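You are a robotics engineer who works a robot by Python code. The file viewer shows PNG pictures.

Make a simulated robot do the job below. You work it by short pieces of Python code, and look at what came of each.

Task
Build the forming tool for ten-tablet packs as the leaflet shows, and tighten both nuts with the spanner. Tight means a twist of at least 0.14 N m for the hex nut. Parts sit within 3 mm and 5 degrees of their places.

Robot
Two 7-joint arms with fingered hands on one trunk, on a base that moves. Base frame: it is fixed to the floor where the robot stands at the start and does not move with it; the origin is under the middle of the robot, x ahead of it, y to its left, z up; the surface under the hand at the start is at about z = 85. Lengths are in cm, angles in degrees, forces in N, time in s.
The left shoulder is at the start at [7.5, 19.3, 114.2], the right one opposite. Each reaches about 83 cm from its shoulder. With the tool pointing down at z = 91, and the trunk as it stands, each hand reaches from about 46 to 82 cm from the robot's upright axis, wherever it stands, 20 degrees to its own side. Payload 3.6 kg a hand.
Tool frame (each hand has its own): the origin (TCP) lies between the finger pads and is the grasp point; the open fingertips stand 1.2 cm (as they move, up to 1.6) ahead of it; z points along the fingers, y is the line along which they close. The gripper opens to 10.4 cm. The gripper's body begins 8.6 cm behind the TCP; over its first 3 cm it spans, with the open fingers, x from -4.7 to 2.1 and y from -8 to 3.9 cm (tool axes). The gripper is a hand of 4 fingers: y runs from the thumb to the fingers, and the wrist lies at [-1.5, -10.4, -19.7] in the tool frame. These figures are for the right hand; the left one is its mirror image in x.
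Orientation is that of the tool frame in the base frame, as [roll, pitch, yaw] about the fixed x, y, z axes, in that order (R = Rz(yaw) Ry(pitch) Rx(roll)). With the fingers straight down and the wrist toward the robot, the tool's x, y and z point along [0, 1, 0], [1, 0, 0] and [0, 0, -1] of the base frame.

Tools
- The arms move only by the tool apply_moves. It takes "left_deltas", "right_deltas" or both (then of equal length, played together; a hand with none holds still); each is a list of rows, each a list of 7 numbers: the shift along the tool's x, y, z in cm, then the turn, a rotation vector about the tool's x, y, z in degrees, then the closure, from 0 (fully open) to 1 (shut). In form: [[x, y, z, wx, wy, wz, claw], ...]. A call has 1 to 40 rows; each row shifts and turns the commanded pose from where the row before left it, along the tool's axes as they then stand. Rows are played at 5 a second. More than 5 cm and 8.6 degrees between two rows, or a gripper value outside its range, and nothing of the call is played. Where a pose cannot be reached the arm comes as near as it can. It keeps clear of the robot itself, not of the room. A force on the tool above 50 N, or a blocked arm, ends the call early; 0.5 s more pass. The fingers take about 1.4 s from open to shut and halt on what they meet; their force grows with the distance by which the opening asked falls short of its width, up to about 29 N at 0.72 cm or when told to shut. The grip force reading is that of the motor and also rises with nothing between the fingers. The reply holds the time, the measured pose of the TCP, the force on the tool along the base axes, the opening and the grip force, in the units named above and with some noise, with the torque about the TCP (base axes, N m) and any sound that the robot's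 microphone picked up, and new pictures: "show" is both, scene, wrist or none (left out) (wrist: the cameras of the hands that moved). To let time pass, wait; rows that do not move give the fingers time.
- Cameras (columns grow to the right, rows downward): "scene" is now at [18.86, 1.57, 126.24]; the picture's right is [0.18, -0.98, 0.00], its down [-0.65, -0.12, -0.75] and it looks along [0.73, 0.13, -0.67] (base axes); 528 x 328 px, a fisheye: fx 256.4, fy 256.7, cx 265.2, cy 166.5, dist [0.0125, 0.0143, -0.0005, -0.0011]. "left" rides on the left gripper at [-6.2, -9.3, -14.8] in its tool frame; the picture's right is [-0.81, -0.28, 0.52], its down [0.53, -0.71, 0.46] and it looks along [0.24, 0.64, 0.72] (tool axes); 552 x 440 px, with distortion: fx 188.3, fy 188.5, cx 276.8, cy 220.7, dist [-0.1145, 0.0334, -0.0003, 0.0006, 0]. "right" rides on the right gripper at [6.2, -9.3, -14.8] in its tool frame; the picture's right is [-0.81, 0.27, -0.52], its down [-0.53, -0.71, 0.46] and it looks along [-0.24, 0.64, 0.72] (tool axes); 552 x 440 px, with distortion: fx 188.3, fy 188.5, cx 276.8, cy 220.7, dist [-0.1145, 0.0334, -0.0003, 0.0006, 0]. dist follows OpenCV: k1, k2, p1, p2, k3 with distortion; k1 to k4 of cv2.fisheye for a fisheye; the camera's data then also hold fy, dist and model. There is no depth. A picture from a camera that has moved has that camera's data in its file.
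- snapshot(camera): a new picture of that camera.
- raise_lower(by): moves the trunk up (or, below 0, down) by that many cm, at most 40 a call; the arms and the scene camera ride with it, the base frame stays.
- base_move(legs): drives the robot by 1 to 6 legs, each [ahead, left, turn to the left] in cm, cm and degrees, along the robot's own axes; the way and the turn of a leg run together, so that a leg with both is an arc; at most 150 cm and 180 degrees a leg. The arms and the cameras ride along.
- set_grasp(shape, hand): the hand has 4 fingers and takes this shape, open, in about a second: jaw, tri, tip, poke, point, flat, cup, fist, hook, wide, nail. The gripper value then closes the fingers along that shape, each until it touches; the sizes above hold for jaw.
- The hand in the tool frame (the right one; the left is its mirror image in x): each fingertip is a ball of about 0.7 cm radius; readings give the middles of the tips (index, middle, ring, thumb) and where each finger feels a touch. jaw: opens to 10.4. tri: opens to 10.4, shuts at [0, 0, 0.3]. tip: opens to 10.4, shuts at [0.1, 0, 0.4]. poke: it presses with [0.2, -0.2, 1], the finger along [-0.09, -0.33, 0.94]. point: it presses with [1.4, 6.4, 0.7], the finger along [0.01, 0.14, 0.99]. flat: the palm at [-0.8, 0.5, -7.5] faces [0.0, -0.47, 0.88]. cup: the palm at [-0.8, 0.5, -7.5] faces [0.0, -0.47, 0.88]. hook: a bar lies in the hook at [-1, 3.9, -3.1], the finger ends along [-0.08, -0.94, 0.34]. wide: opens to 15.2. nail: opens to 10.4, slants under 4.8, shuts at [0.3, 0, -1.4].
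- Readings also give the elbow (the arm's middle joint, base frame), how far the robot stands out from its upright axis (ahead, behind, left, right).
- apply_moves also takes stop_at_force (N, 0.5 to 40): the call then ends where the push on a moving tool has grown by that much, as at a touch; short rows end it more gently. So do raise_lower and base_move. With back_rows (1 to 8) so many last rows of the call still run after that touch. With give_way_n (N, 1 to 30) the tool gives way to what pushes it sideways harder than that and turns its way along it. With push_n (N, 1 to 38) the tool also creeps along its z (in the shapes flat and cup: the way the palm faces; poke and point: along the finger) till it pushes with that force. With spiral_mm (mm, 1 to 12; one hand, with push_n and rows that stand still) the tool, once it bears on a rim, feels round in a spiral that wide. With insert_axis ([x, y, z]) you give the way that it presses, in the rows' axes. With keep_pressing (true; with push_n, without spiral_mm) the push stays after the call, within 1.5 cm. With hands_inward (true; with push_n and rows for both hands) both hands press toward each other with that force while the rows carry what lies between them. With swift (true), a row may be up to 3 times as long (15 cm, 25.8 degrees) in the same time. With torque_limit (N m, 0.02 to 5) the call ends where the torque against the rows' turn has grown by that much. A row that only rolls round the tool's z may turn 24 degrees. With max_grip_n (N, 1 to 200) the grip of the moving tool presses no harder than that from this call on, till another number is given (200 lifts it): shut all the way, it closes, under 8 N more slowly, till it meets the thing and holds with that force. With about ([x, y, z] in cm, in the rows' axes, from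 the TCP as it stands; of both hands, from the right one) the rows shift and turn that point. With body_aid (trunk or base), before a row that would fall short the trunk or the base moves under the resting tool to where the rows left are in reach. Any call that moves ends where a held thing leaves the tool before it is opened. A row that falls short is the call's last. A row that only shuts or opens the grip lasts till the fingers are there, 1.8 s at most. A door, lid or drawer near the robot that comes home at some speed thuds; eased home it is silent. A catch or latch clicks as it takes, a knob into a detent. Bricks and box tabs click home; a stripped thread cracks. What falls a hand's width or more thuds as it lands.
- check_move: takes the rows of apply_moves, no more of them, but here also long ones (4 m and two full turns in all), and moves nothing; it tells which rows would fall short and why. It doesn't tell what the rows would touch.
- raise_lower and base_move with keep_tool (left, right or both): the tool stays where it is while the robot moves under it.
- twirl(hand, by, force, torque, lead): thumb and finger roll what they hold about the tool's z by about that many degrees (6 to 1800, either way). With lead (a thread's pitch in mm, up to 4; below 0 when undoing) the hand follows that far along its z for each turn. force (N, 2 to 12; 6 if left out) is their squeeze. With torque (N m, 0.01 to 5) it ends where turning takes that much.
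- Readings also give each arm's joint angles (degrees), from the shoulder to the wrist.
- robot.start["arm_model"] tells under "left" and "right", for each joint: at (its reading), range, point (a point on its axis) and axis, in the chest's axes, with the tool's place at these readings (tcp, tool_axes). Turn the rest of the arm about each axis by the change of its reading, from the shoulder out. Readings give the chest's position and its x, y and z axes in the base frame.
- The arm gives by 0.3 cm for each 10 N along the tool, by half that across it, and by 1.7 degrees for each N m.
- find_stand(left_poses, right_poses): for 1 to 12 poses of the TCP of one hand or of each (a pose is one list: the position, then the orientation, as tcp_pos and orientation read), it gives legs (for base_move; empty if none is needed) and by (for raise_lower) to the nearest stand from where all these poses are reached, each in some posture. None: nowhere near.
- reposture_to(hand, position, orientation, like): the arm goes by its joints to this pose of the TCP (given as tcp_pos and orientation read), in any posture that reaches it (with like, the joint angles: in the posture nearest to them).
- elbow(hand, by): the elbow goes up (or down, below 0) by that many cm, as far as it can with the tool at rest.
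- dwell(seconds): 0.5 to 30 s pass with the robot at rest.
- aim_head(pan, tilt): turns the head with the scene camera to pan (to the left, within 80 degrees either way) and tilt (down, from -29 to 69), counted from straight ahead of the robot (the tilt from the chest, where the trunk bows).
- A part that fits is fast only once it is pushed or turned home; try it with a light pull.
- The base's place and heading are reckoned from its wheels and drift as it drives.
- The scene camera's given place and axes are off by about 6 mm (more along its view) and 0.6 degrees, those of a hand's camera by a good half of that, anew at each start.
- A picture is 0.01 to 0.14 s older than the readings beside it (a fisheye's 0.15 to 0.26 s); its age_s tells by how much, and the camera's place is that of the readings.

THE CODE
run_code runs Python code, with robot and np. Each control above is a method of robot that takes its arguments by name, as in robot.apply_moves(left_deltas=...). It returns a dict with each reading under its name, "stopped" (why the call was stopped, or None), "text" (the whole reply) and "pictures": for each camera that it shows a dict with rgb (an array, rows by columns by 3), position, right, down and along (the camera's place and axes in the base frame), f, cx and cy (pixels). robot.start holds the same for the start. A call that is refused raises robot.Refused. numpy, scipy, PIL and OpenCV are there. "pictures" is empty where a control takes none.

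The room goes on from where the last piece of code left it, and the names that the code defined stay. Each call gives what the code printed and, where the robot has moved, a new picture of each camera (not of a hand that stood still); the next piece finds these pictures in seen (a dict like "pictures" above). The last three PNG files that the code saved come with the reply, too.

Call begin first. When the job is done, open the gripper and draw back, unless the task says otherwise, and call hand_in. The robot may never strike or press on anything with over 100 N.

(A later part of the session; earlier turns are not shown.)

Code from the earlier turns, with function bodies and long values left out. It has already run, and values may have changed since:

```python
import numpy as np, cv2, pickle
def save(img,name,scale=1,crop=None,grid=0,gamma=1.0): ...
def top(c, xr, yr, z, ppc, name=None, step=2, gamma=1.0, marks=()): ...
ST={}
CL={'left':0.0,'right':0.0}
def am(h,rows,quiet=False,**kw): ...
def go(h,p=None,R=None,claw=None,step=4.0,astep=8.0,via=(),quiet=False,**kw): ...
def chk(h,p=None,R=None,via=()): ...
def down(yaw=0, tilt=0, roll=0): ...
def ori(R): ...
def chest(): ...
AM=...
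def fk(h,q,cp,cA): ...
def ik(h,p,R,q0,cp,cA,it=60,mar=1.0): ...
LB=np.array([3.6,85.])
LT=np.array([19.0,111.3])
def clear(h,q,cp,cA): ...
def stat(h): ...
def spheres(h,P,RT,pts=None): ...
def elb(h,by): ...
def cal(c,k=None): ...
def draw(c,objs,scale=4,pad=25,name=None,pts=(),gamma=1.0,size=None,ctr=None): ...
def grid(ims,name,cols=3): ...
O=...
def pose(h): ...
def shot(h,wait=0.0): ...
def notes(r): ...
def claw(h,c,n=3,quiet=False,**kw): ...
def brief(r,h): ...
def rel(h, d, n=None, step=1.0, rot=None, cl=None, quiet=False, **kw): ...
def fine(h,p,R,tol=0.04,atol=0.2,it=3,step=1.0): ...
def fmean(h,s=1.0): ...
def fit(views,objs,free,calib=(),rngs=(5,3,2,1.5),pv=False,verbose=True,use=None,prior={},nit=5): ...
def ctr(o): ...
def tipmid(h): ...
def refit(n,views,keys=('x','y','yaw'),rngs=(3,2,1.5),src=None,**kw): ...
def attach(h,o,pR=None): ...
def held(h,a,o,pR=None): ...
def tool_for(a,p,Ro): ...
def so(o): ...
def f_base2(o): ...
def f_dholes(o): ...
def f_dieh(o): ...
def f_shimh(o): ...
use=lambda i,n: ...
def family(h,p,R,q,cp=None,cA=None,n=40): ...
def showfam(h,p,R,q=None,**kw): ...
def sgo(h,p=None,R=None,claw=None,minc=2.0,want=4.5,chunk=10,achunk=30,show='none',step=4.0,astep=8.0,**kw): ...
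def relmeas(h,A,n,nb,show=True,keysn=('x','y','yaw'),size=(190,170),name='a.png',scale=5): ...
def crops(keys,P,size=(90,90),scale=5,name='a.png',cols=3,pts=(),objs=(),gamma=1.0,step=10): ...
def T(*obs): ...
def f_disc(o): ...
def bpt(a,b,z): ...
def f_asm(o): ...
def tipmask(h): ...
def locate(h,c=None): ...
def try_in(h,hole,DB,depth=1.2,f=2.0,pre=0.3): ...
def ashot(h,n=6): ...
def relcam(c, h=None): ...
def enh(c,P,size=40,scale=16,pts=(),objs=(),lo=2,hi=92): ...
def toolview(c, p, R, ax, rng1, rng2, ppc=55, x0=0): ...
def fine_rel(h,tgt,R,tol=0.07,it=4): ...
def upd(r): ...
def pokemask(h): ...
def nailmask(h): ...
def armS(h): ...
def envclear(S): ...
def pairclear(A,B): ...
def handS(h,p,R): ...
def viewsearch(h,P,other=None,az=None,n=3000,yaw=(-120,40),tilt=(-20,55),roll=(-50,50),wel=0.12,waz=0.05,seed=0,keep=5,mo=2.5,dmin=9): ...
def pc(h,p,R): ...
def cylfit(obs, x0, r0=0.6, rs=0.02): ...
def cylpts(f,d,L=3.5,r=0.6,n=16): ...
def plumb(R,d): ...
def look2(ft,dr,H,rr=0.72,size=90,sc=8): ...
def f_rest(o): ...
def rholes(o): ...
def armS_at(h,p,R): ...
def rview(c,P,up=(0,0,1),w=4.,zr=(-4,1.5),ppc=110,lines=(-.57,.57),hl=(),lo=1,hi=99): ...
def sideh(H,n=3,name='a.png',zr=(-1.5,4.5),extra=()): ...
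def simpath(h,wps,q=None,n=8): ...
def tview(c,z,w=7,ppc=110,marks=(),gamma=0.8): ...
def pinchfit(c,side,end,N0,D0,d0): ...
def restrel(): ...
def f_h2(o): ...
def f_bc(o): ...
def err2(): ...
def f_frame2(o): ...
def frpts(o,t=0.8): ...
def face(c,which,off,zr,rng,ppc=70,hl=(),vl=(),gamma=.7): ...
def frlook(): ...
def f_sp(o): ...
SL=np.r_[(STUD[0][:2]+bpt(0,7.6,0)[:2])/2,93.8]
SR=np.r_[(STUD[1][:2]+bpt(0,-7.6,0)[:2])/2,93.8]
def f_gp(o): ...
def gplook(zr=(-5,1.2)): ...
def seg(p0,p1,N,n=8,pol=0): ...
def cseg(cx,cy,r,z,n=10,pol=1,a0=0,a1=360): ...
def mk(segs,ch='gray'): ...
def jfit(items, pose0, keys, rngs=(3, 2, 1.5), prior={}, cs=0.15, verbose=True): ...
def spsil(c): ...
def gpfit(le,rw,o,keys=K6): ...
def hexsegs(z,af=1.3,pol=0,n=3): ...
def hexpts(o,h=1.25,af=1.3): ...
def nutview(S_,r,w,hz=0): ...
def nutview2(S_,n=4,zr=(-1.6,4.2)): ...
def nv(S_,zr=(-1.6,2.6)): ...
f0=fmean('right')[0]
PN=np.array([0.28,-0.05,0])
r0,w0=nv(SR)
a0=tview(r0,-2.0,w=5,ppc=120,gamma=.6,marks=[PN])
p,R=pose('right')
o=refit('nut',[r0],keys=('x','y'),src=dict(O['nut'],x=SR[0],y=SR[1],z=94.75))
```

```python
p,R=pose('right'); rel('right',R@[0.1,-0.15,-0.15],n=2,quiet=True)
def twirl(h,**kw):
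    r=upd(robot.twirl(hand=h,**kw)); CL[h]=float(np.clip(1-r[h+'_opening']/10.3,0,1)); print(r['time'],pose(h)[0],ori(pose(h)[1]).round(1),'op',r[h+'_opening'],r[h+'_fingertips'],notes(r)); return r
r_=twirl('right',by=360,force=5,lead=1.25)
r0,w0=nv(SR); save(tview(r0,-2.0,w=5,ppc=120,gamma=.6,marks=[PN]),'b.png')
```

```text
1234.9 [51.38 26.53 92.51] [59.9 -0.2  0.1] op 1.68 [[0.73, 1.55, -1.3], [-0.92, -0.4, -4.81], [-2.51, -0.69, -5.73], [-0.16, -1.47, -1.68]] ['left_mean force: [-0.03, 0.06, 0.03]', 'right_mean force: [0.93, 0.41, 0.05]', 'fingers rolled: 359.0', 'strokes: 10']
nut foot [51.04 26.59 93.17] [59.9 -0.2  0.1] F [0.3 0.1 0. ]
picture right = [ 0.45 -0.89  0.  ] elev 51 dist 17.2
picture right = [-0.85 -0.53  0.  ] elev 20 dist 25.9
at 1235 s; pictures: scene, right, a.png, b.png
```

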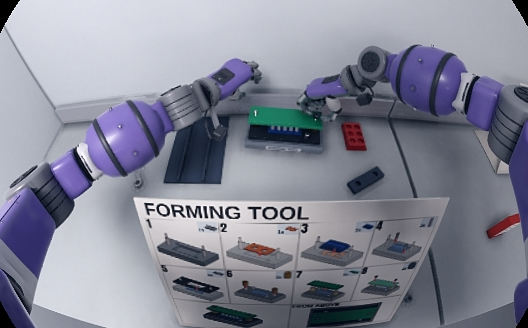

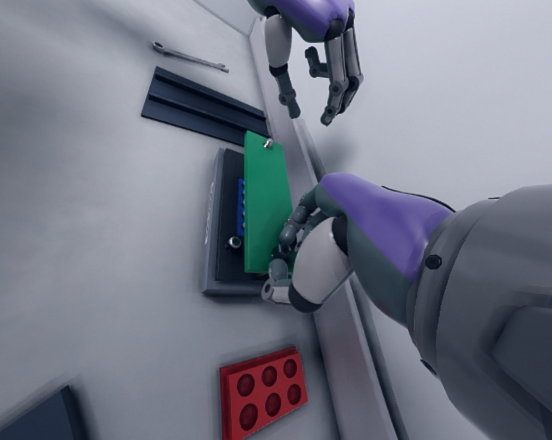

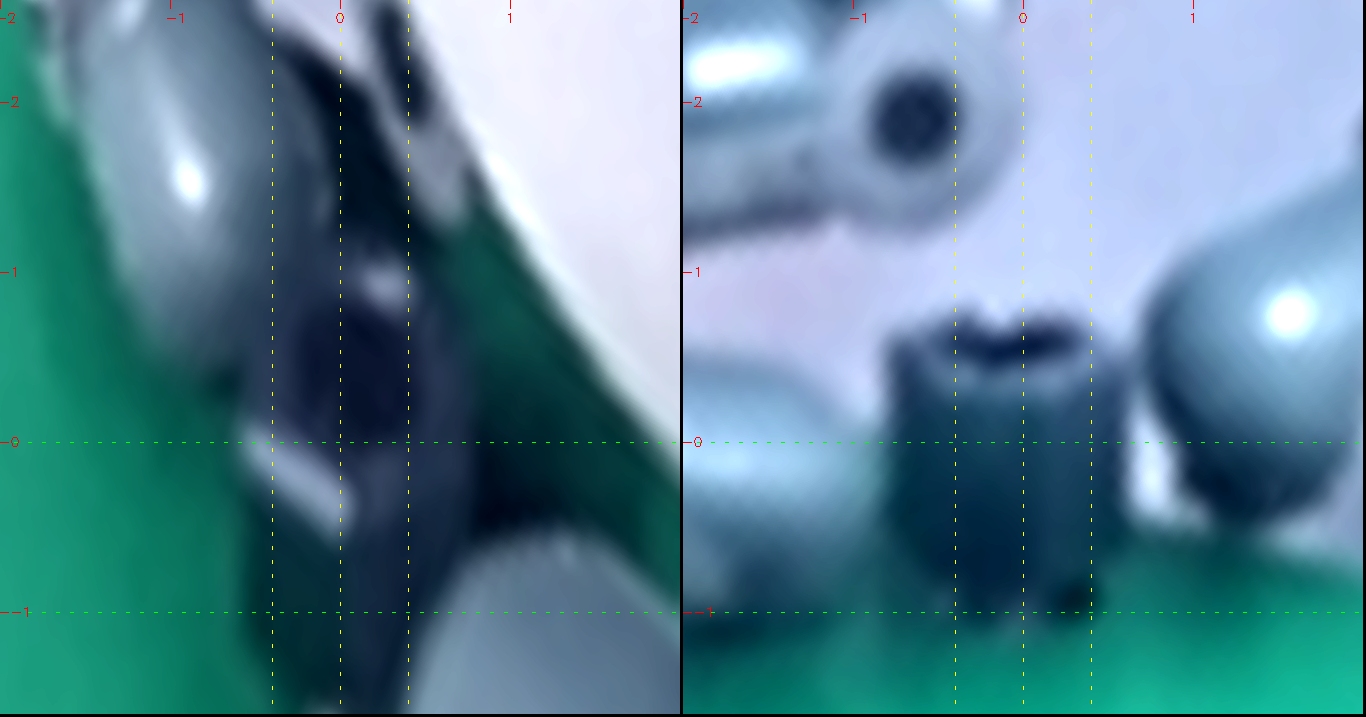

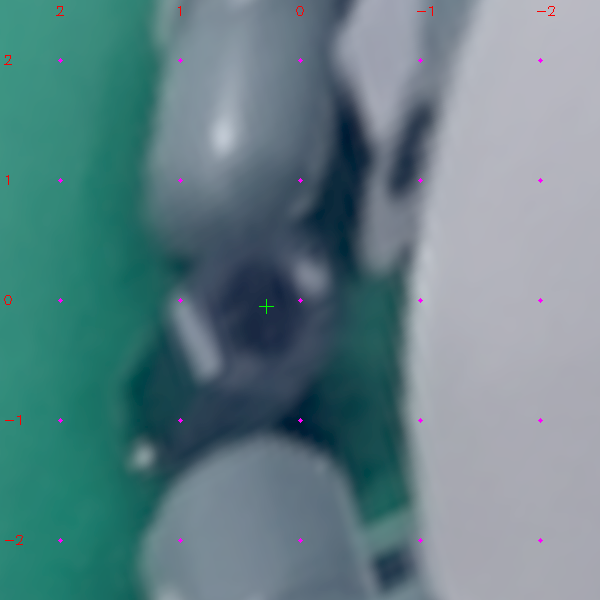

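```python
ims=[]
for i in range(2):
    r_=twirl('right',by=430,force=5)
    upd(robot.dwell(seconds=.5)); w0=ashot('left',4); ims.append(rview(w0,SR,w=3,zr=(-1.6,1.6),ppc=200,lines=(-.4,.4),hl=(0,-1,0.25),hi=97))
    if r_['stopped']: break
grid(ims,'a.png',2)
```

```text
1259.9 [51.38 26.52 92.5 ] [59.9 -0.2  0.1] op 1.79 [[0.54, 1.54, -1.36], [-0.78, -0.23, -4.88], [-2.47, -0.61, -5.72], [0.15, -1.63, -1.61]] ['left_mean force: [-0.09, -0.06, -0.21]', 'right_mean force: [1.11, 0.73, 0.06]', 'fingers rolled: 429.0', 'strokes: 11']
picture right = [-0.85 -0.53  0.  ] elev 20 dist 25.9
1286.7 [51.37 26.54 92.5 ] [59.9 -0.2  0.1] op 1.85 [[0.74, 1.71, -1.44], [-0.72, -0.28, -4.98], [-2.44, -0.62, -5.66], [-0.1, -1.52, -1.51]] ['left_mean force: [-0.04, -0.06, -0.12]', 'right_mean force: [0.65, 0.25, -0.15]', 'fingers rolled: 427.0', 'strokes: 12']
picture right = [-0.85 -0.53  0.  ] elev 20 dist 25.9
at 1287 s; pictures: scene, a.png
```

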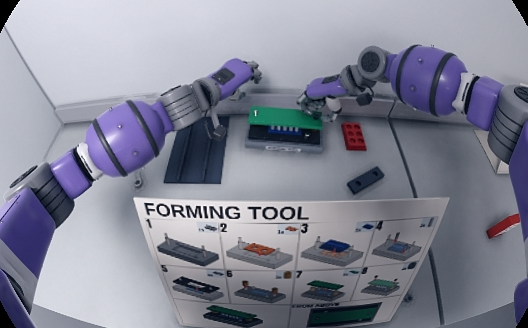

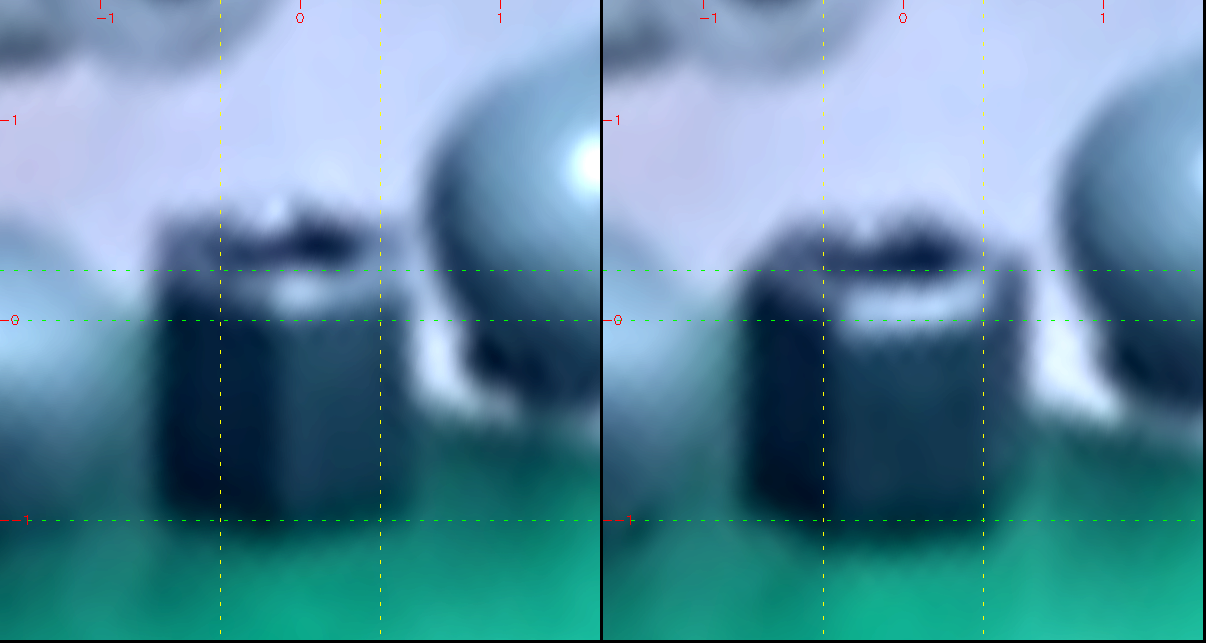

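```python
ims=[ims[-1]]
for i in range(2):
    r_=twirl('right',by=25,force=7)
    upd(robot.dwell(seconds=.5)); w0=ashot('left',4); ims.append(rview(w0,SR,w=3,zr=(-1.6,1.6),ppc=200,lines=(-.4,.4),hl=(0,-1,0.25),hi=97))
grid(ims,'a.png',3)
```

```text
1294.8 [51.37 26.53 92.5 ] [59.9 -0.2  0.1] op 1.65 [[0.8, 1.5, -1.32], [-0.77, -0.29, -4.73], [-2.49, -0.62, -5.59], [-0.15, -1.49, -1.56]] ['left_mean force: [-0.04, 0.02, -0.02]', 'right_mean force: [1.07, 0.63, 0.27]', 'fingers rolled: 28.0', 'strokes: 2']
picture right = [-0.85 -0.53  0.  ] elev 20 dist 25.9
1304.5 [51.36 26.53 92.5 ] [59.9 -0.2  0.1] op 1.6 [[0.69, 1.67, -1.31], [-0.91, -0.2, -5.18], [-2.51, -0.62, -5.92], [-0.09, -1.48, -1.66]] ['left_mean force: [0.08, 0.11, 0.05]', 'right_mean force: [1.09, 1.34, -0.04]', 'fingers rolled: 23.0', 'strokes: 3']
picture right = [-0.85 -0.53  0.  ] elev 20 dist 25.9
at 1305 s; pictures: scene, a.png
```

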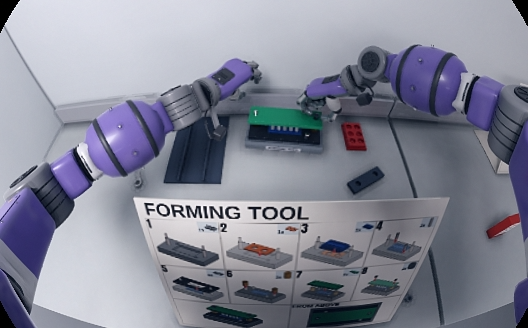

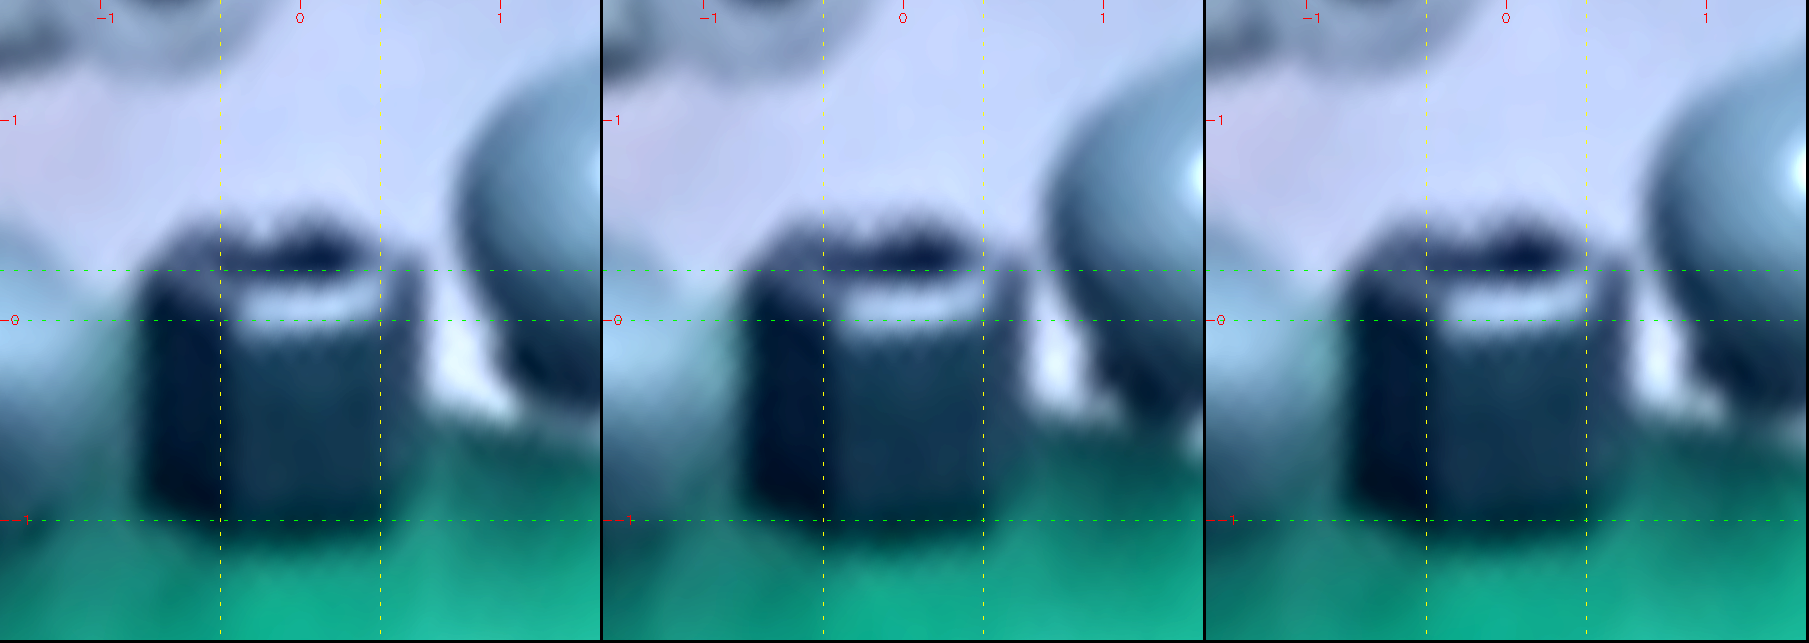

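```python
claw('right',0.75,n=4)
r_=rel('right',[0,0,5],step=1,stop_at_force=4)
sgo('right',[45,12,100],down(50))
sgo('right',[30,0,100],down(50))
sgo('right',[15,1.5,95],down(40))
for yw in (0,10,20,30): simpath('right',[([10,4,91],down(yw+5)),([7.65,8.7,88],down(yw)),([7.65,8.7,84.4],down(yw))])
sgo('right',[10.5,4.5,89.5],down(30),step=1.5,minc=1.5); upd(robot.dwell(seconds=.5)); ra=ashot('right',6)
O['nut2']=refit('nut',[ra],keys=('x','y'),src=dict(O['nut'],x=7.65,y=8.7)); o=O['nut2']
save(top(cal(ra),(o['x']-2,o['x']+2),(o['y']-2,o['y']+2),86.25,200,step=1,gamma=.6),'a.png')
```

```text
right claw 0.75 op 2.54 gf 0.1 tips [[0.27, 1.98, -1.41], [-0.89, -0.23, -4.69], [-2.5, -0.74, -5.57], [0.29, -2.02, -1.58]] F [-0.2  0.2 -0.6] ['left_mean force: [0.06, -0.01, -0.26]', 'right_mean force: [-0.33, 0.21, 0.06]']
t 1308.5 right p [51.3  26.64 97.5 ] ytr [60.  -0.3  0. ] F [-0.   0.4  0.1] T [-0.01 -0.01  0.  ] op 2.54 gf 0.1 clr 9.2  []
right at [45.05 12.13 99.67] [49.6  0.2  0.3] q [ 109.   64. -106.   90.  111.  -42.  -33.] clear 13.9 op 2.54 F [ 0.1 -0.5 -0.5]
right at [ 29.84  -0.09 100.23] [50.3 -0.2 -0.1] q [ 108.   97. -102.  108.  114.  -52.  -50.] clear 14.2 op 2.54 F [ 0.7  0.9 -0.7]
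right at [14.85  1.25 94.94] [40.1 -0.2  0. ] q [ 105.  124. -116.  130.  101.  -39.  -49.] clear 7.2 op 2.54 F [ 0.2 -0.3  0.1]
   [10  4 91] [ 5. -0.  0.] q [ 113.  143. -137.  143.   46.  -33.    8.] clr 7.0 err 0.39 min|q6| 27 el [-27.  -1. 122.]
   [ 7.6  8.7 88. ] [ 0. -0.  0.] q [  83.  111. -146.  143.  -42.  -39.  106.] clr 3.2 err 1.61 min|q6| 24 el [-13. -11. 128.]
   [ 7.6  8.7 84.4] [ 0. -0.  0.] q [  77.   96. -146.  141.  -42.  -53.  113.] clr 2.3 err 1.32 min|q6| 41 el [ -6. -12. 126.]
   [10  4 91] [15. -0.  0.] q [ 109.  139. -134.  141.   57.  -29.   -6.] clr 6.4 err 0.01 min|q6| 26 el [-25.  -3. 124.]
   [ 7.6  8.7 88. ] [10. -0.  0.] q [ 114.  146. -146.  143.   46.  -30.   -2.] clr 3.1 err 1.51 min|q6| 29 el [-28.   0. 121.]
   [ 7.6  8.7 84.4] [10. -0.  0.] q [ 118.  146. -146.  138.   55.  -33.  -11.] clr 3.1 err 3.68 min|q6| 31 el [-27.   0. 120.]
   [10  4 91] [25. -0.  0.] q [ 103.  133. -130.  138.   72.  -25.  -23.] clr 5.6 err 0.00 min|q6| 25 el [-23.  -5. 126.]
   [ 7.6  8.7 88. ] [20. -0.  0.] q [ 116.  146. -146.  143.   53.  -33.  -17.] clr 1.6 err 0.50 min|q6| 25 el [-28.   0. 120.]
   [ 7.6  8.7 84.4] [20. -0.  0.] q [ 120.  146. -146.  136.   65.  -35.  -28.] clr 1.7 err 2.90 min|q6| 33 el [-27.   0. 119.]
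   [10  4 91] [35. -0.  0.] q [ 101.  130. -128.  135.   89.  -27.  -44.] clr 4.8 err 0.03 min|q6| 27 el [-22.  -6. 127.]
   [ 7.6  8.7 88. ] [30. -0.  0.] q [ 111.  137. -145.  141.   59.  -27.  -23.] clr 0.5 err 0.00 min|q6| 24 el [-25.  -4. 123.]
   [ 7.6  8.7 84.4] [30. -0.  0.] q [  91.  111. -146.  135.  -30.  -14.   75.] clr 0.5 err 0.03 min|q6| 12 el [-13. -11. 127.]
right at [10.79  4.54 89.48] [29.8 -0.1  0.5] q [ 103.  128. -133.  135.   76.  -23.  -28.] clear 4.7 op 2.54 F [ 0.7 -0.1 -0.2]
n 14 med|res| 0.03 nut x=7.79(0.01) y=8.63(0.01)
at 1317 s; pictures: scene, right, a.png
```

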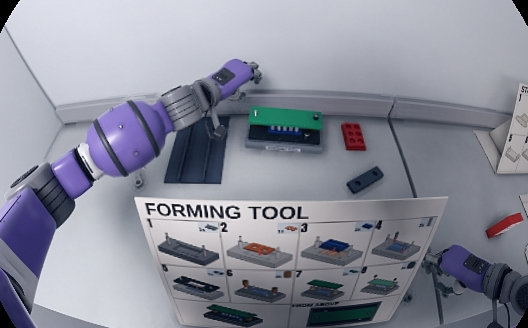

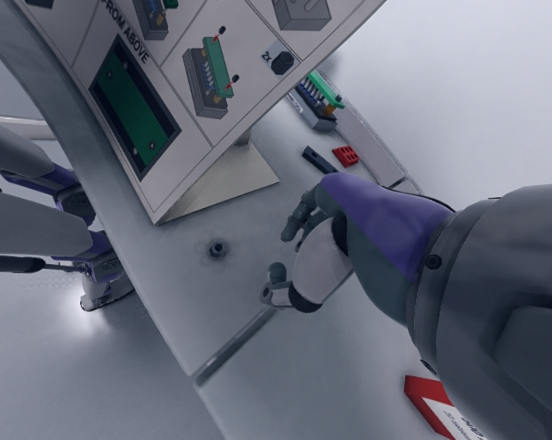

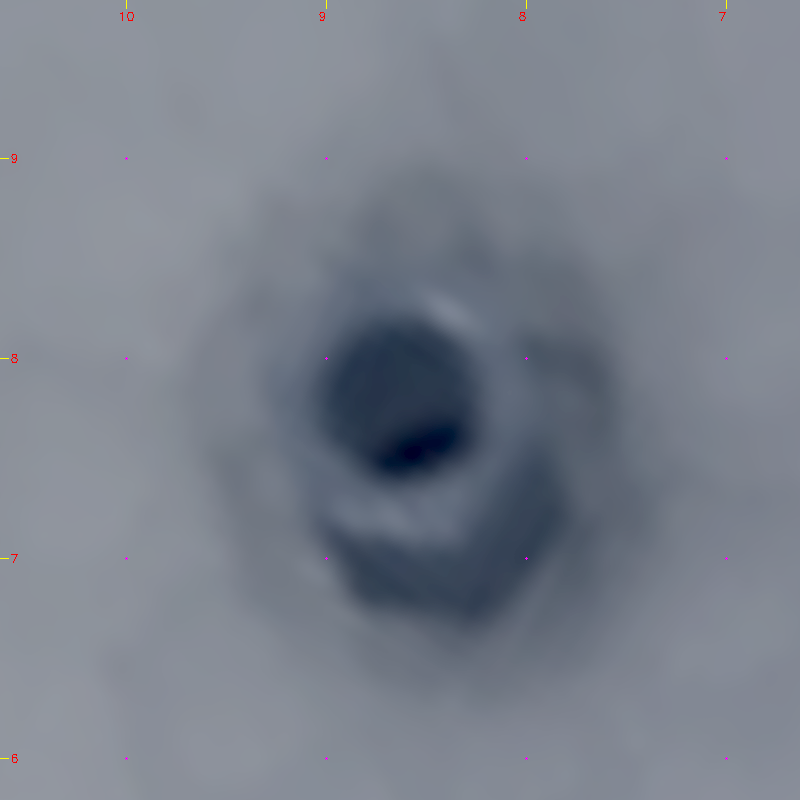

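```python
RG=down(40); PG=np.array([o['x'],o['y'],0])-RG[:,0]*0.28
simpath('right',[([9,5,86.3],RG),(PG+[0,0,86.1],RG),(PG+[0,0,84.35],RG)])
chk('right',PG+[0,0,84.35],RG,via=[(np.array([9,5,86.3]),RG),(PG+[0,0,86.1],RG)])
HP=np.array([[1.3,3,-8.5,1.2],[1.0,4.3,-6.3,1.0],[.7,5.6,-4.2,.9],[.4,3.6,-2.2,.8],[-1,3,-8.8,1.2],[2.1,3.9,-8.6,0],[2.1,3.9,-11.6,0],[2.1,0,-11.6,0],[6.2,-9.3,-14.8,2.5],[0,-3,-16,4.5]])
def panel(p,R):
    P=p+HP[:,:3]@R.T; d=LT-LB; s=np.clip(((P[:,[0,2]]-LB)@d)/(d@d),0,1); Q=np.c_[LB[0]+s*d[0],np.maximum(P[:,1],13.7),LB[1]+s*d[1]]
    return (np.linalg.norm(P-Q,axis=1)-HP[:,3]).round(1)
print(panel(PG+[0,0,86.1],RG),panel(PG+[0,0,84.35],RG))
```

```text
[ 9.   5.  86.3] [40. -0.  0.] q [ 101.  122. -138.  130.   90.  -17.  -52.] clr 3.5 err 0.03 min|q6| 17 el [-18.  -8. 126.]
   [ 8.   8.4 86.1] [40. -0.  0.] q [ 106.  125. -145.  135.   69.  -19.  -35.] clr 0.1 err 0.03 min|q6| 16 el [-20.  -8. 125.]
   [ 8.   8.4 84.4] [40. -0.  0.] q [  98.  115. -146.  132.   41.   -8.   -4.] clr 0.1 err 0.02 min|q6| 8 el [-15. -10. 126.]
every row is in reach
right fingertips at the last pose, as now bent (base frame): [[44.3, -5.0, 85.6], [42.6, -6.9, 88.9], [42.9, -8.5, 89.8], [40.5, -6.5, 85.7]]
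[ 1.2  1.9  3.7  4.2  3.1  1.2  1.7  5.3 12.8  5.4] [ 1.4  2.7  4.5  5.   3.5  1.7  1.2  4.7 12.   4.9]
at 1317 s; pictures: scene
```

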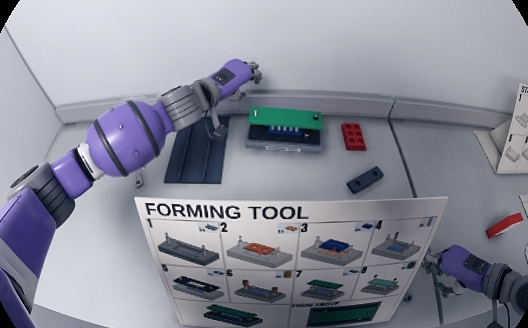

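```python
claw('right',0.78,n=2,quiet=True)
go('right',[9,5,86.6],RG,step=1,astep=4,stop_at_force=3)
go('right',PG+[0.2,-0.8,86.2],RG,step=0.5,stop_at_force=2.5)
upd(robot.dwell(seconds=.5)); r0=ashot('right',3); p,R=pose('right'); stat('right')
o=refit('nut',[r0],keys=('x','y'),src=o); print('in tool',R.T@(ctr(o)-p),panel(p,R))
sc=shot('scene'); edge=np.array([[LB[0]+s*(LT[0]-LB[0]),13.7,LB[1]+s*(LT[1]-LB[1])] for s in np.linspace(0,.5,8)])
grid([draw(r0,[o],scale=3,pts=edge,size=(300,260),ctr=p+[0,2,2]),draw(sc,[],scale=6,pts=edge,size=(130,130))],'a.png',2)
```

```text
t 1319.0 right p [ 8.86  5.1  86.62] ytr [39.8  0.1 -0.2] F [-0.7  0.2  0. ] T [ 0.01 -0.01  0.  ] op 2.43 gf 0.2 clr 3.5  []
t 1320.6 right p [ 8.07  7.75 86.03] ytr [39.9  0.2 -0.1] F [-0.7 -1.1  0.8] T [-0.01  0.01  0.03] op 2.43 gf 0.1 clr 0.9  []
right q [ 104.  123. -144.  134.   73.  -17.  -37.] clear 0.9 el [-18.7  -8.1 125.3]
n 14 med|res| 0.39 nut x=7.88(0.02) y=8.81(0.02)
in tool [ 0.96  0.54 -0.21] [ 1.9  2.5  4.   4.7  3.8  1.9  2.2  5.7 13.   5.9]
at 1321 s; pictures: scene, right, a.png
```

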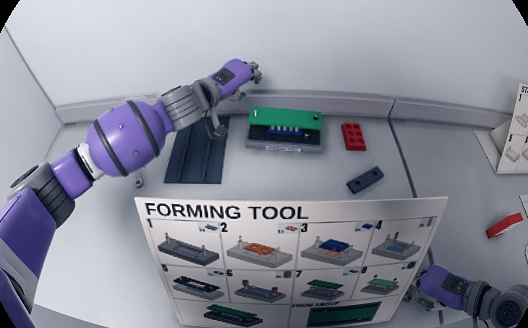

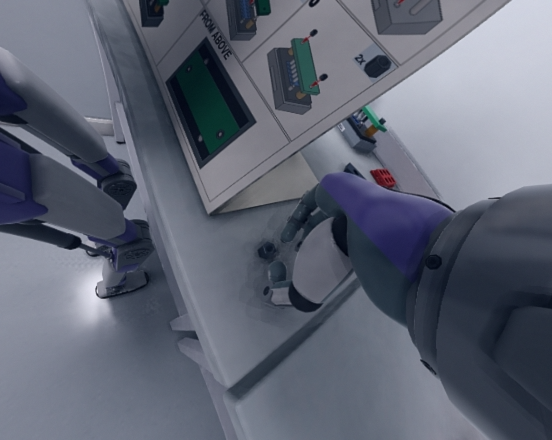

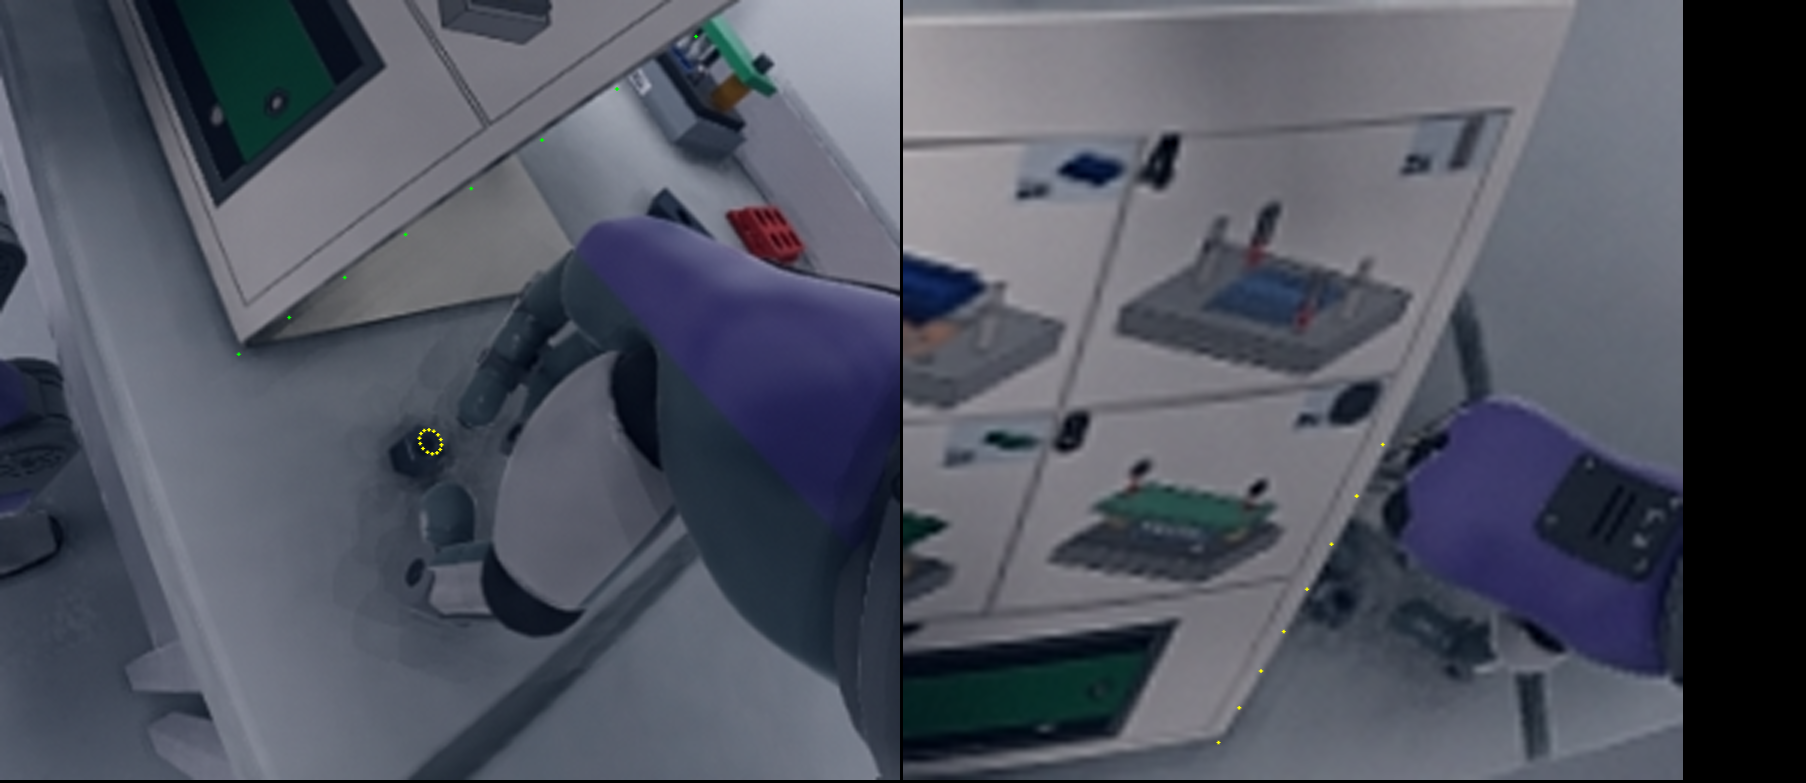

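```python
p,R=pose('right'); t=R.T@(ctr(o)-p)
r_=rel('right',R@[t[0]-0.28,t[1],0],step=0.3,stop_at_force=2.5,quiet=True)
r_=rel('right',[0,0,-0.9],step=0.3,stop_at_force=2.5,quiet=True)
upd(robot.dwell(seconds=.5)); r0=ashot('right',3); p,R=pose('right'); o=refit('nut',[r0],keys=('x','y'),src=o); t=R.T@(ctr(o)-p); print('in tool',t)
r_=rel('right',R@[t[0]-0.28,t[1],0]+[0,0,-0.3],step=0.15,stop_at_force=2.5,quiet=True)
r_=rel('right',[0,0,-0.9],step=0.12,stop_at_force=2.5)
r1=ashot('right',4); p,R=pose('right'); stat('right')
grid([tview(r0,t[2],w=5,ppc=140,gamma=.5,marks=[PN]),tview(r1,-1.88,w=5,ppc=140,gamma=.5,marks=[PN])],'a.png',2)
```

```text
n 14 med|res| 0.2 nut x=7.66(0.02) y=8.70(0.02)
in tool [ 0.58 -0.22 -1.05]
t 1327.2 right p [ 7.77  8.62 84.34] ytr [40.4  0.2 -0. ] F [-0.1 -0.3  2.3] T [ 0.02  0.04 -0.01] op 2.3 gf 0.1 clr -0.0 STOP: stopped in row 8 (right hand): the force on the tool changed by as much as was asked; the commanded pose now lies on the row's line, as far along as the tool got ['right_touch: [[0.56, 1.45, -0.74], -, -, -]', "stopped in row 8 (right hand): the force on the tool changed by as much as was asked; the commanded pose now lies on the row's line, as far along as the tool got"]
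right q [  99.  115. -147.  132.   41.   -8.   -5.] clear -0.0 el [-14.5  -9.7 126. ]
at 1327 s; pictures: scene, right, a.png
```

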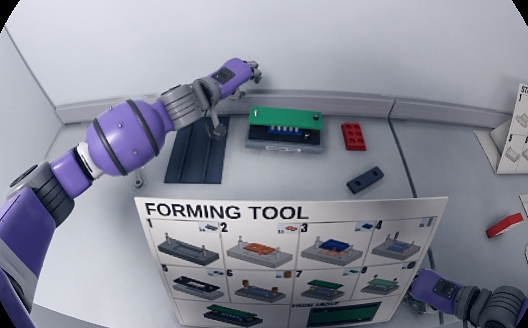

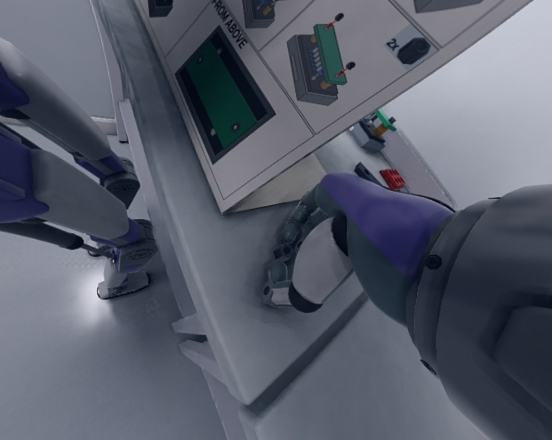

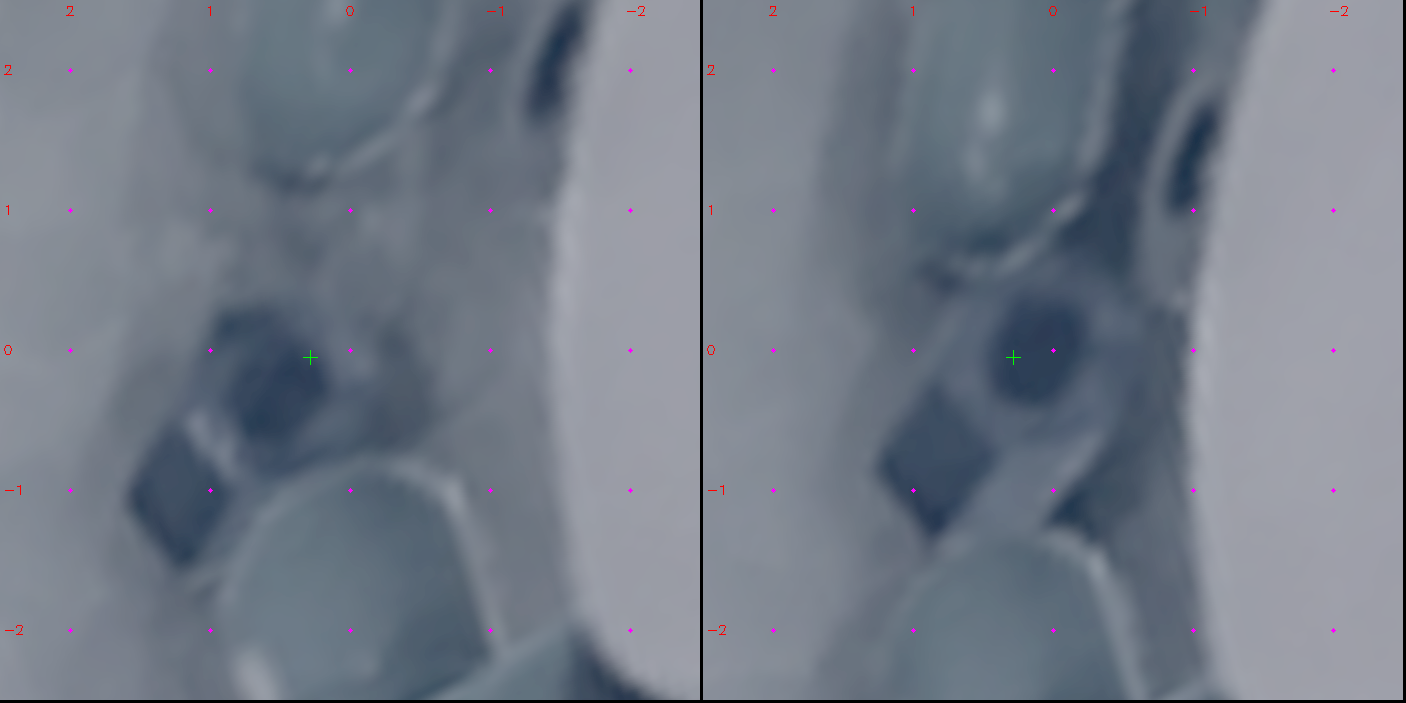

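```python
p,R=pose('right')
rel('right',np.array([0,0,0.15])+R@[-0.13,0.03,0],n=2,quiet=True)
r_=am('right',[[0,0,0,0,0,0,0.78]]*4,push_n=2,quiet=True)
r1=ashot('right',5); print(pose('right')[0],notes(r_))
save(tview(r1,-1.88,w=5,ppc=140,gamma=.5,marks=[PN]),'a.png')
```

```text
[ 7.84  8.43 84.2 ] ['left_mean force: [-0.08, -0.1, 0.18]', 'right_mean force: [0.08, 0.32, 0.08]', 'right_touch: [[0.62, 1.45, -0.74], -, -, [0.26, -1.85, -0.76]]']
at 1329 s; pictures: scene, a.png
```

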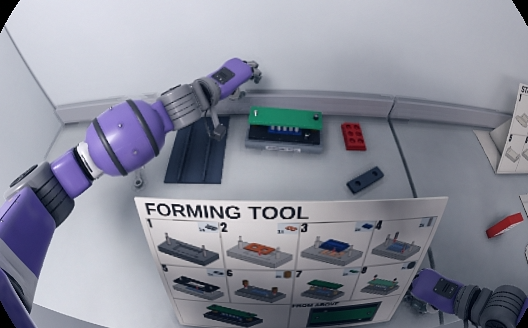

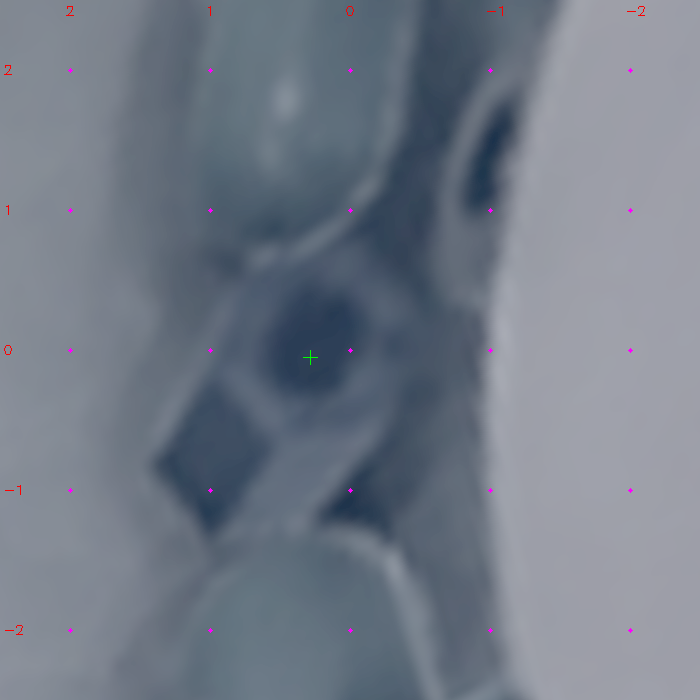

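```python
r_=am('right',[[0,0,0,0,0,0,1.0]]*7,push_n=2,max_grip_n=6); print(ST['right_fingertips'])
r1=ashot('right',3)
r_=rel('right',[0,-0.3,1.2],step=0.4,stop_at_force=4)
r_=rel('right',[1.5,-4,0.6],step=0.8,stop_at_force=4)
upd(robot.dwell(seconds=.5)); r2=ashot('right',5); print(ST['right_fingertips'],ST['right_opening'],ST['right_grip_force'])
grid([tview(c,-1.88,w=5,ppc=140,gamma=.55,marks=[PN]) for c in (r1,r2)],'a.png',2)
```

```text
t 1330.9 right p [ 7.83  8.41 84.18] ytr [40.4  0.1 -0.1] F [ 0.3 -0.   1.4] T [ 0.03 -0.01  0.02] op 1.03 gf 6.3 clr 0.2  ['left_mean force: [0.19, -0.08, -0.04]', 'right_mean force: [0.42, -0.03, 1.74]', 'right_touch: [[0.3, 0.78, -1.12], -, -, [0.38, -0.66, -1.52]]']
[[0.38, 1.17, -1.41], [-0.88, -0.33, -5.55], [-2.51, -0.59, -6.31], [0.41, -1.32, -1.66]]
t 1332.0 right p [ 7.88  8.25 85.47] ytr [40.4  0.1 -0.2] F [ 0.1  0.6 -0.5] T [-0.03 -0.01 -0.01] op 0.88 gf 6.0 clr 0.4  ['right_touch: [[0.28, 0.6, -1.28], -, -, [0.33, -0.72, -1.55]]']
t 1334.1 right p [ 9.24  3.98 86.07] ytr [40.4  0.1 -0.1] F [-0.9  0.2  0. ] T [-0.01  0.02  0.02] op 0.88 gf 5.6 clr 4.6  ['right_touch: [[0.2, 0.53, -1.13], -, -, [0.28, -0.81, -1.32]]']
[[0.38, 1.17, -1.41], [-0.89, -0.2, -5.95], [-2.41, -0.49, -6.56], [0.2, -1.26, -1.54]] 0.88 5.8
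at 1335 s; pictures: scene, right, a.png
```

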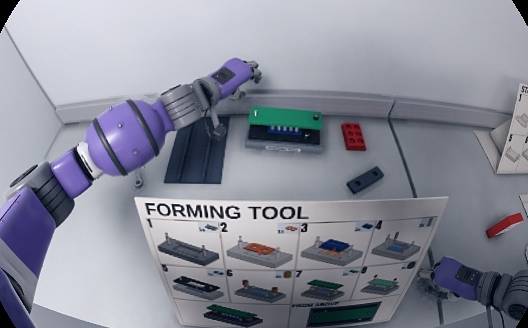

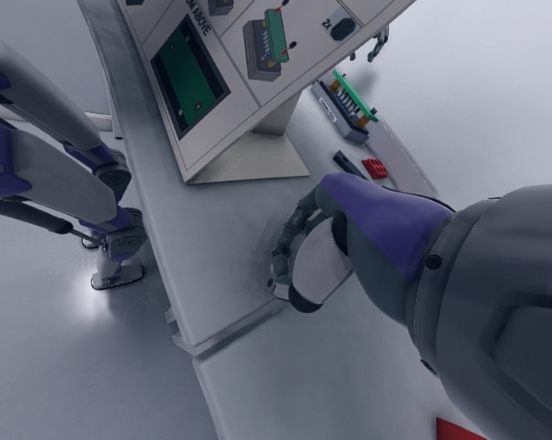

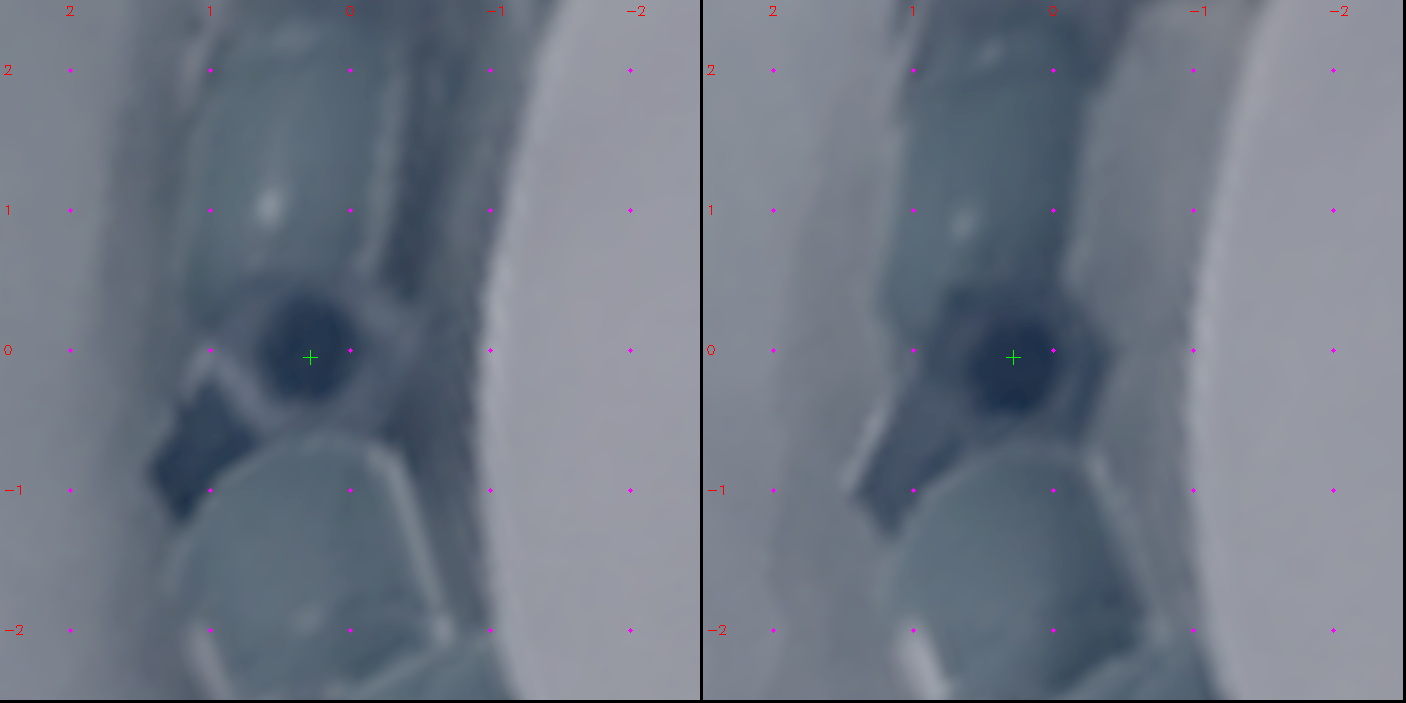

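```python
NT=np.array([0.3,-0.1,-0.66])
sgo('right',[15,1.5,93],down(40),step=2)
sgo('right',[30,0,98],down(45),step=2.5)
sgo('left',[56,58.5,99.5],down(-48,37,20),step=2.5,stop_at_force=4)
RI=down(62)
sgo('right',[45,15,100],down(50),step=2.5)
sgo('right',[50,35,99],RI,step=2.5)
sgo('right',SL+[0,0,2.3]-RI@NT,RI,step=1.5,stop_at_force=3)
elb('right',4)
r,w=nutview2(SL)
```

```text
right at [14.98  1.57 92.9 ] [39.9 -0.3  0.1] q [ 24. 118. -70. 128.  41.  12.  24.] clear 7.1 op 0.88 F [ 1.8 -0.4  0. ]
right at [30.12 -0.1  98.13] [45.2  0.2  0.1] q [-13. 131. -27. 108.  36.  28.  52.] clear 13.9 op 0.86 F [0.1 0.6 0.1]
left at [55.84 58.52 99.51] [-48.   37.1  19.8] q [ 75.  54. -77.  86.  16.   1.  40.] clear 15.1 op 2.9 F [ 0.3 -0.  -0.2]
right at [ 45.13  15.1  100.32] [50.1  0.   0. ] q [-33. 146.   9.  94.  21.  22.  87.] clear 13.6 op 0.9 F [ 0.  -0.7 -0.8]
right q [-52. 147.  44.  86. -42.  25. 142.] clear 14.2 el [ 23.3   4.3 133.4]
Traceback (most recent call last):
  File "code204", line 7, in <module>
    sgo('right',[50,35,99],RI,step=2.5)
    ~~~^^^^^^^^^^^^^^^^^^^^^^^^^^^^^^^^
RuntimeError: chunk 3/3: predicted clearance 10.8, ik err 2.1, q [-65. 146.  65.  86. -70.  31. 160.]
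at 1351 s; pictures: scene, right, left
```

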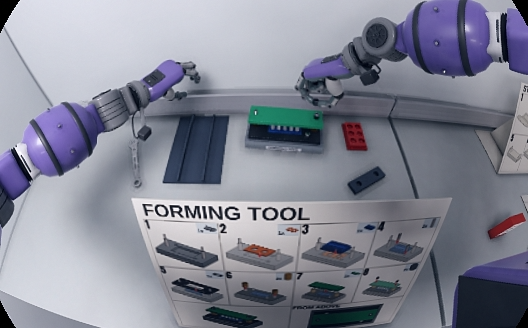

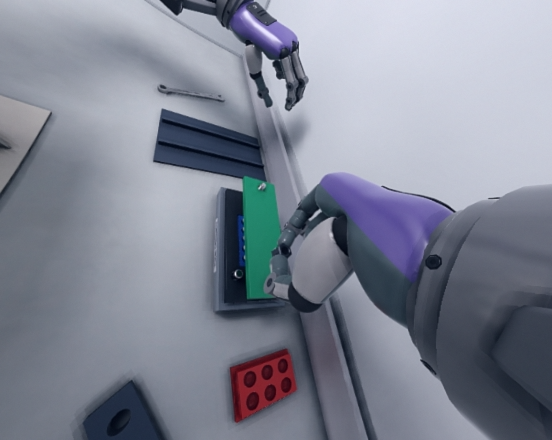

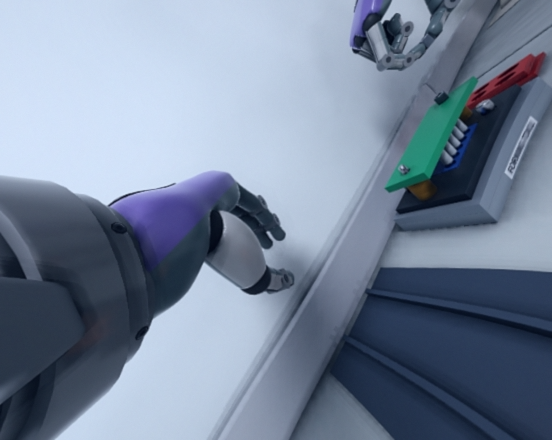

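```python
print(pose('right')[0],ori(pose('right')[1]),ST['right_opening'])
def selfmotion(h,p,R,q,sign=1,n=60,st=4.):
    cp,cA=chest(); q=np.array(q,float); prev=None; out=[]; rg=AM[h]['rg']
    for i in range(n):
        P,RT,pts,axs=fk(h,q,cp,cA); J=np.vstack([np.cross(axs,P-pts).T,20*axs.T]); v=np.linalg.svd(J)[2][-1]
        if prev is None: v=v*sign*np.sign(v[0])
        elif v@prev<0: v=-v
        prev=v; q1=q+st*v
        if (q1<rg[:,0]).any() or (q1>rg[:,1]).any():
            if i>0: break
        q,e=ik(h,p,R,np.clip(q1,rg[:,0]+.1,rg[:,1]-.1),cp,cA,mar=0.05); out.append((q.copy(),fk(h,q,cp,cA)[2][3],clear(h,q,cp,cA)))
    return out
q=simpath('right',[([42,8,102],down(50))])
for q_,el,c in selfmotion('right',np.array([42,8,102.]),down(50),q,n=90)[::6]: print(q_.round(),el.round(),round(c,1))
def jpath(h,q0,q1,n=12):
    cp,cA=chest()
    for s in np.linspace(0,1,n+1):
        q=np.array(q0)+s*(np.array(q1)-np.array(q0)); P,RT,pts,axs=fk(h,q,cp,cA); S=spheres(h,P,RT,pts)
        print('%.2f'%s,P.round(1),ori(RT).round(),'leaf %.1f env %.1f vmin %.0f'%(clear(h,q,cp,cA),envclear(S),(S[:,1]-S[:,3]).min()))
cp,cA=chest(); qn,e=ik('right',np.array([42,8,102.]),down(50),np.array([109,64,-106,90,111,-42,-33.]),cp,cA); print(qn.round(),e); jpath('right',q,qn)
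```

```text
[48.48 28.27 99.63] [58.03 -0.24 -0.1 ] 0.88
   [ 42   8 102] [50. -0.  0.] q [-36. 115.  34.  96. -48.  36. 132.] clr 12.9 err 0.00 min|q6| 25 el [ 11.  -8. 133.]
[-35. 116.  31.  96. -45.  35. 131.] [ 11.  -8. 133.] 13.6
[-29. 122.  19.  96. -30.  31. 120.] [ 12.  -6. 136.] 13.6
[-26. 128.  11.  96. -14.  28. 108.] [ 13.  -5. 138.] 13.6
[-25. 134.   4.  96.   4.  28.  94.] [ 14.  -3. 140.] 13.6
[-25. 140.  -2.  96.  21.  29.  80.] [ 16.  -0. 142.] 13.6
[ 113.   73. -105.   96.  112.  -48.  -36.] 0.008992501746356176
0.00 [ 42.   8. 102.] [50.  0. -0.] leaf 13.6 env 12.0 vmin -15
0.08 [ 44.1   5.  105.8] [46. 10. -5.] leaf 15.5 env 12.4 vmin -16
0.17 [ 45.9   1.1 109.2] [ 41.  20. -11.] leaf 17.3 env 11.0 vmin -17
0.25 [ 47.1  -3.2 111.6] [ 35.  28. -15.] leaf 18.9 env 10.3 vmin -17
0.33 [ 47.5  -7.5 112.6] [ 27.  33. -18.] leaf 20.0 env 10.2 vmin -18
0.42 [ 47.4 -10.9 111.8] [ 19.  35. -18.] leaf 20.3 env 10.3 vmin -19
0.50 [ 47.1 -12.6 109.6] [ 12.  33. -16.] leaf 20.1 env 10.4 vmin -19
0.58 [ 46.9 -12.2 106.5] [  8.  29. -13.] leaf 19.7 env 10.2 vmin -18
0.67 [ 46.6  -9.7 103.4] [  9.  22. -11.] leaf 18.6 env 9.9 vmin -18
0.75 [ 46.2  -5.7 101.2] [14. 14. -9.] leaf 16.9 env 9.8 vmin -18
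0.83 [ 45.4  -0.9 100.1] [23.  8. -6.] leaf 15.2 env 10.3 vmin -17
0.92 [ 44.    3.9 100.4] [36.  3. -3.] leaf 14.0 env 10.7 vmin -17
1.00 [ 42.   8. 102.] [50.  0. -0.] leaf 13.6 env 12.0 vmin -16
at 1351 s; pictures: none, as the robot has not moved
```

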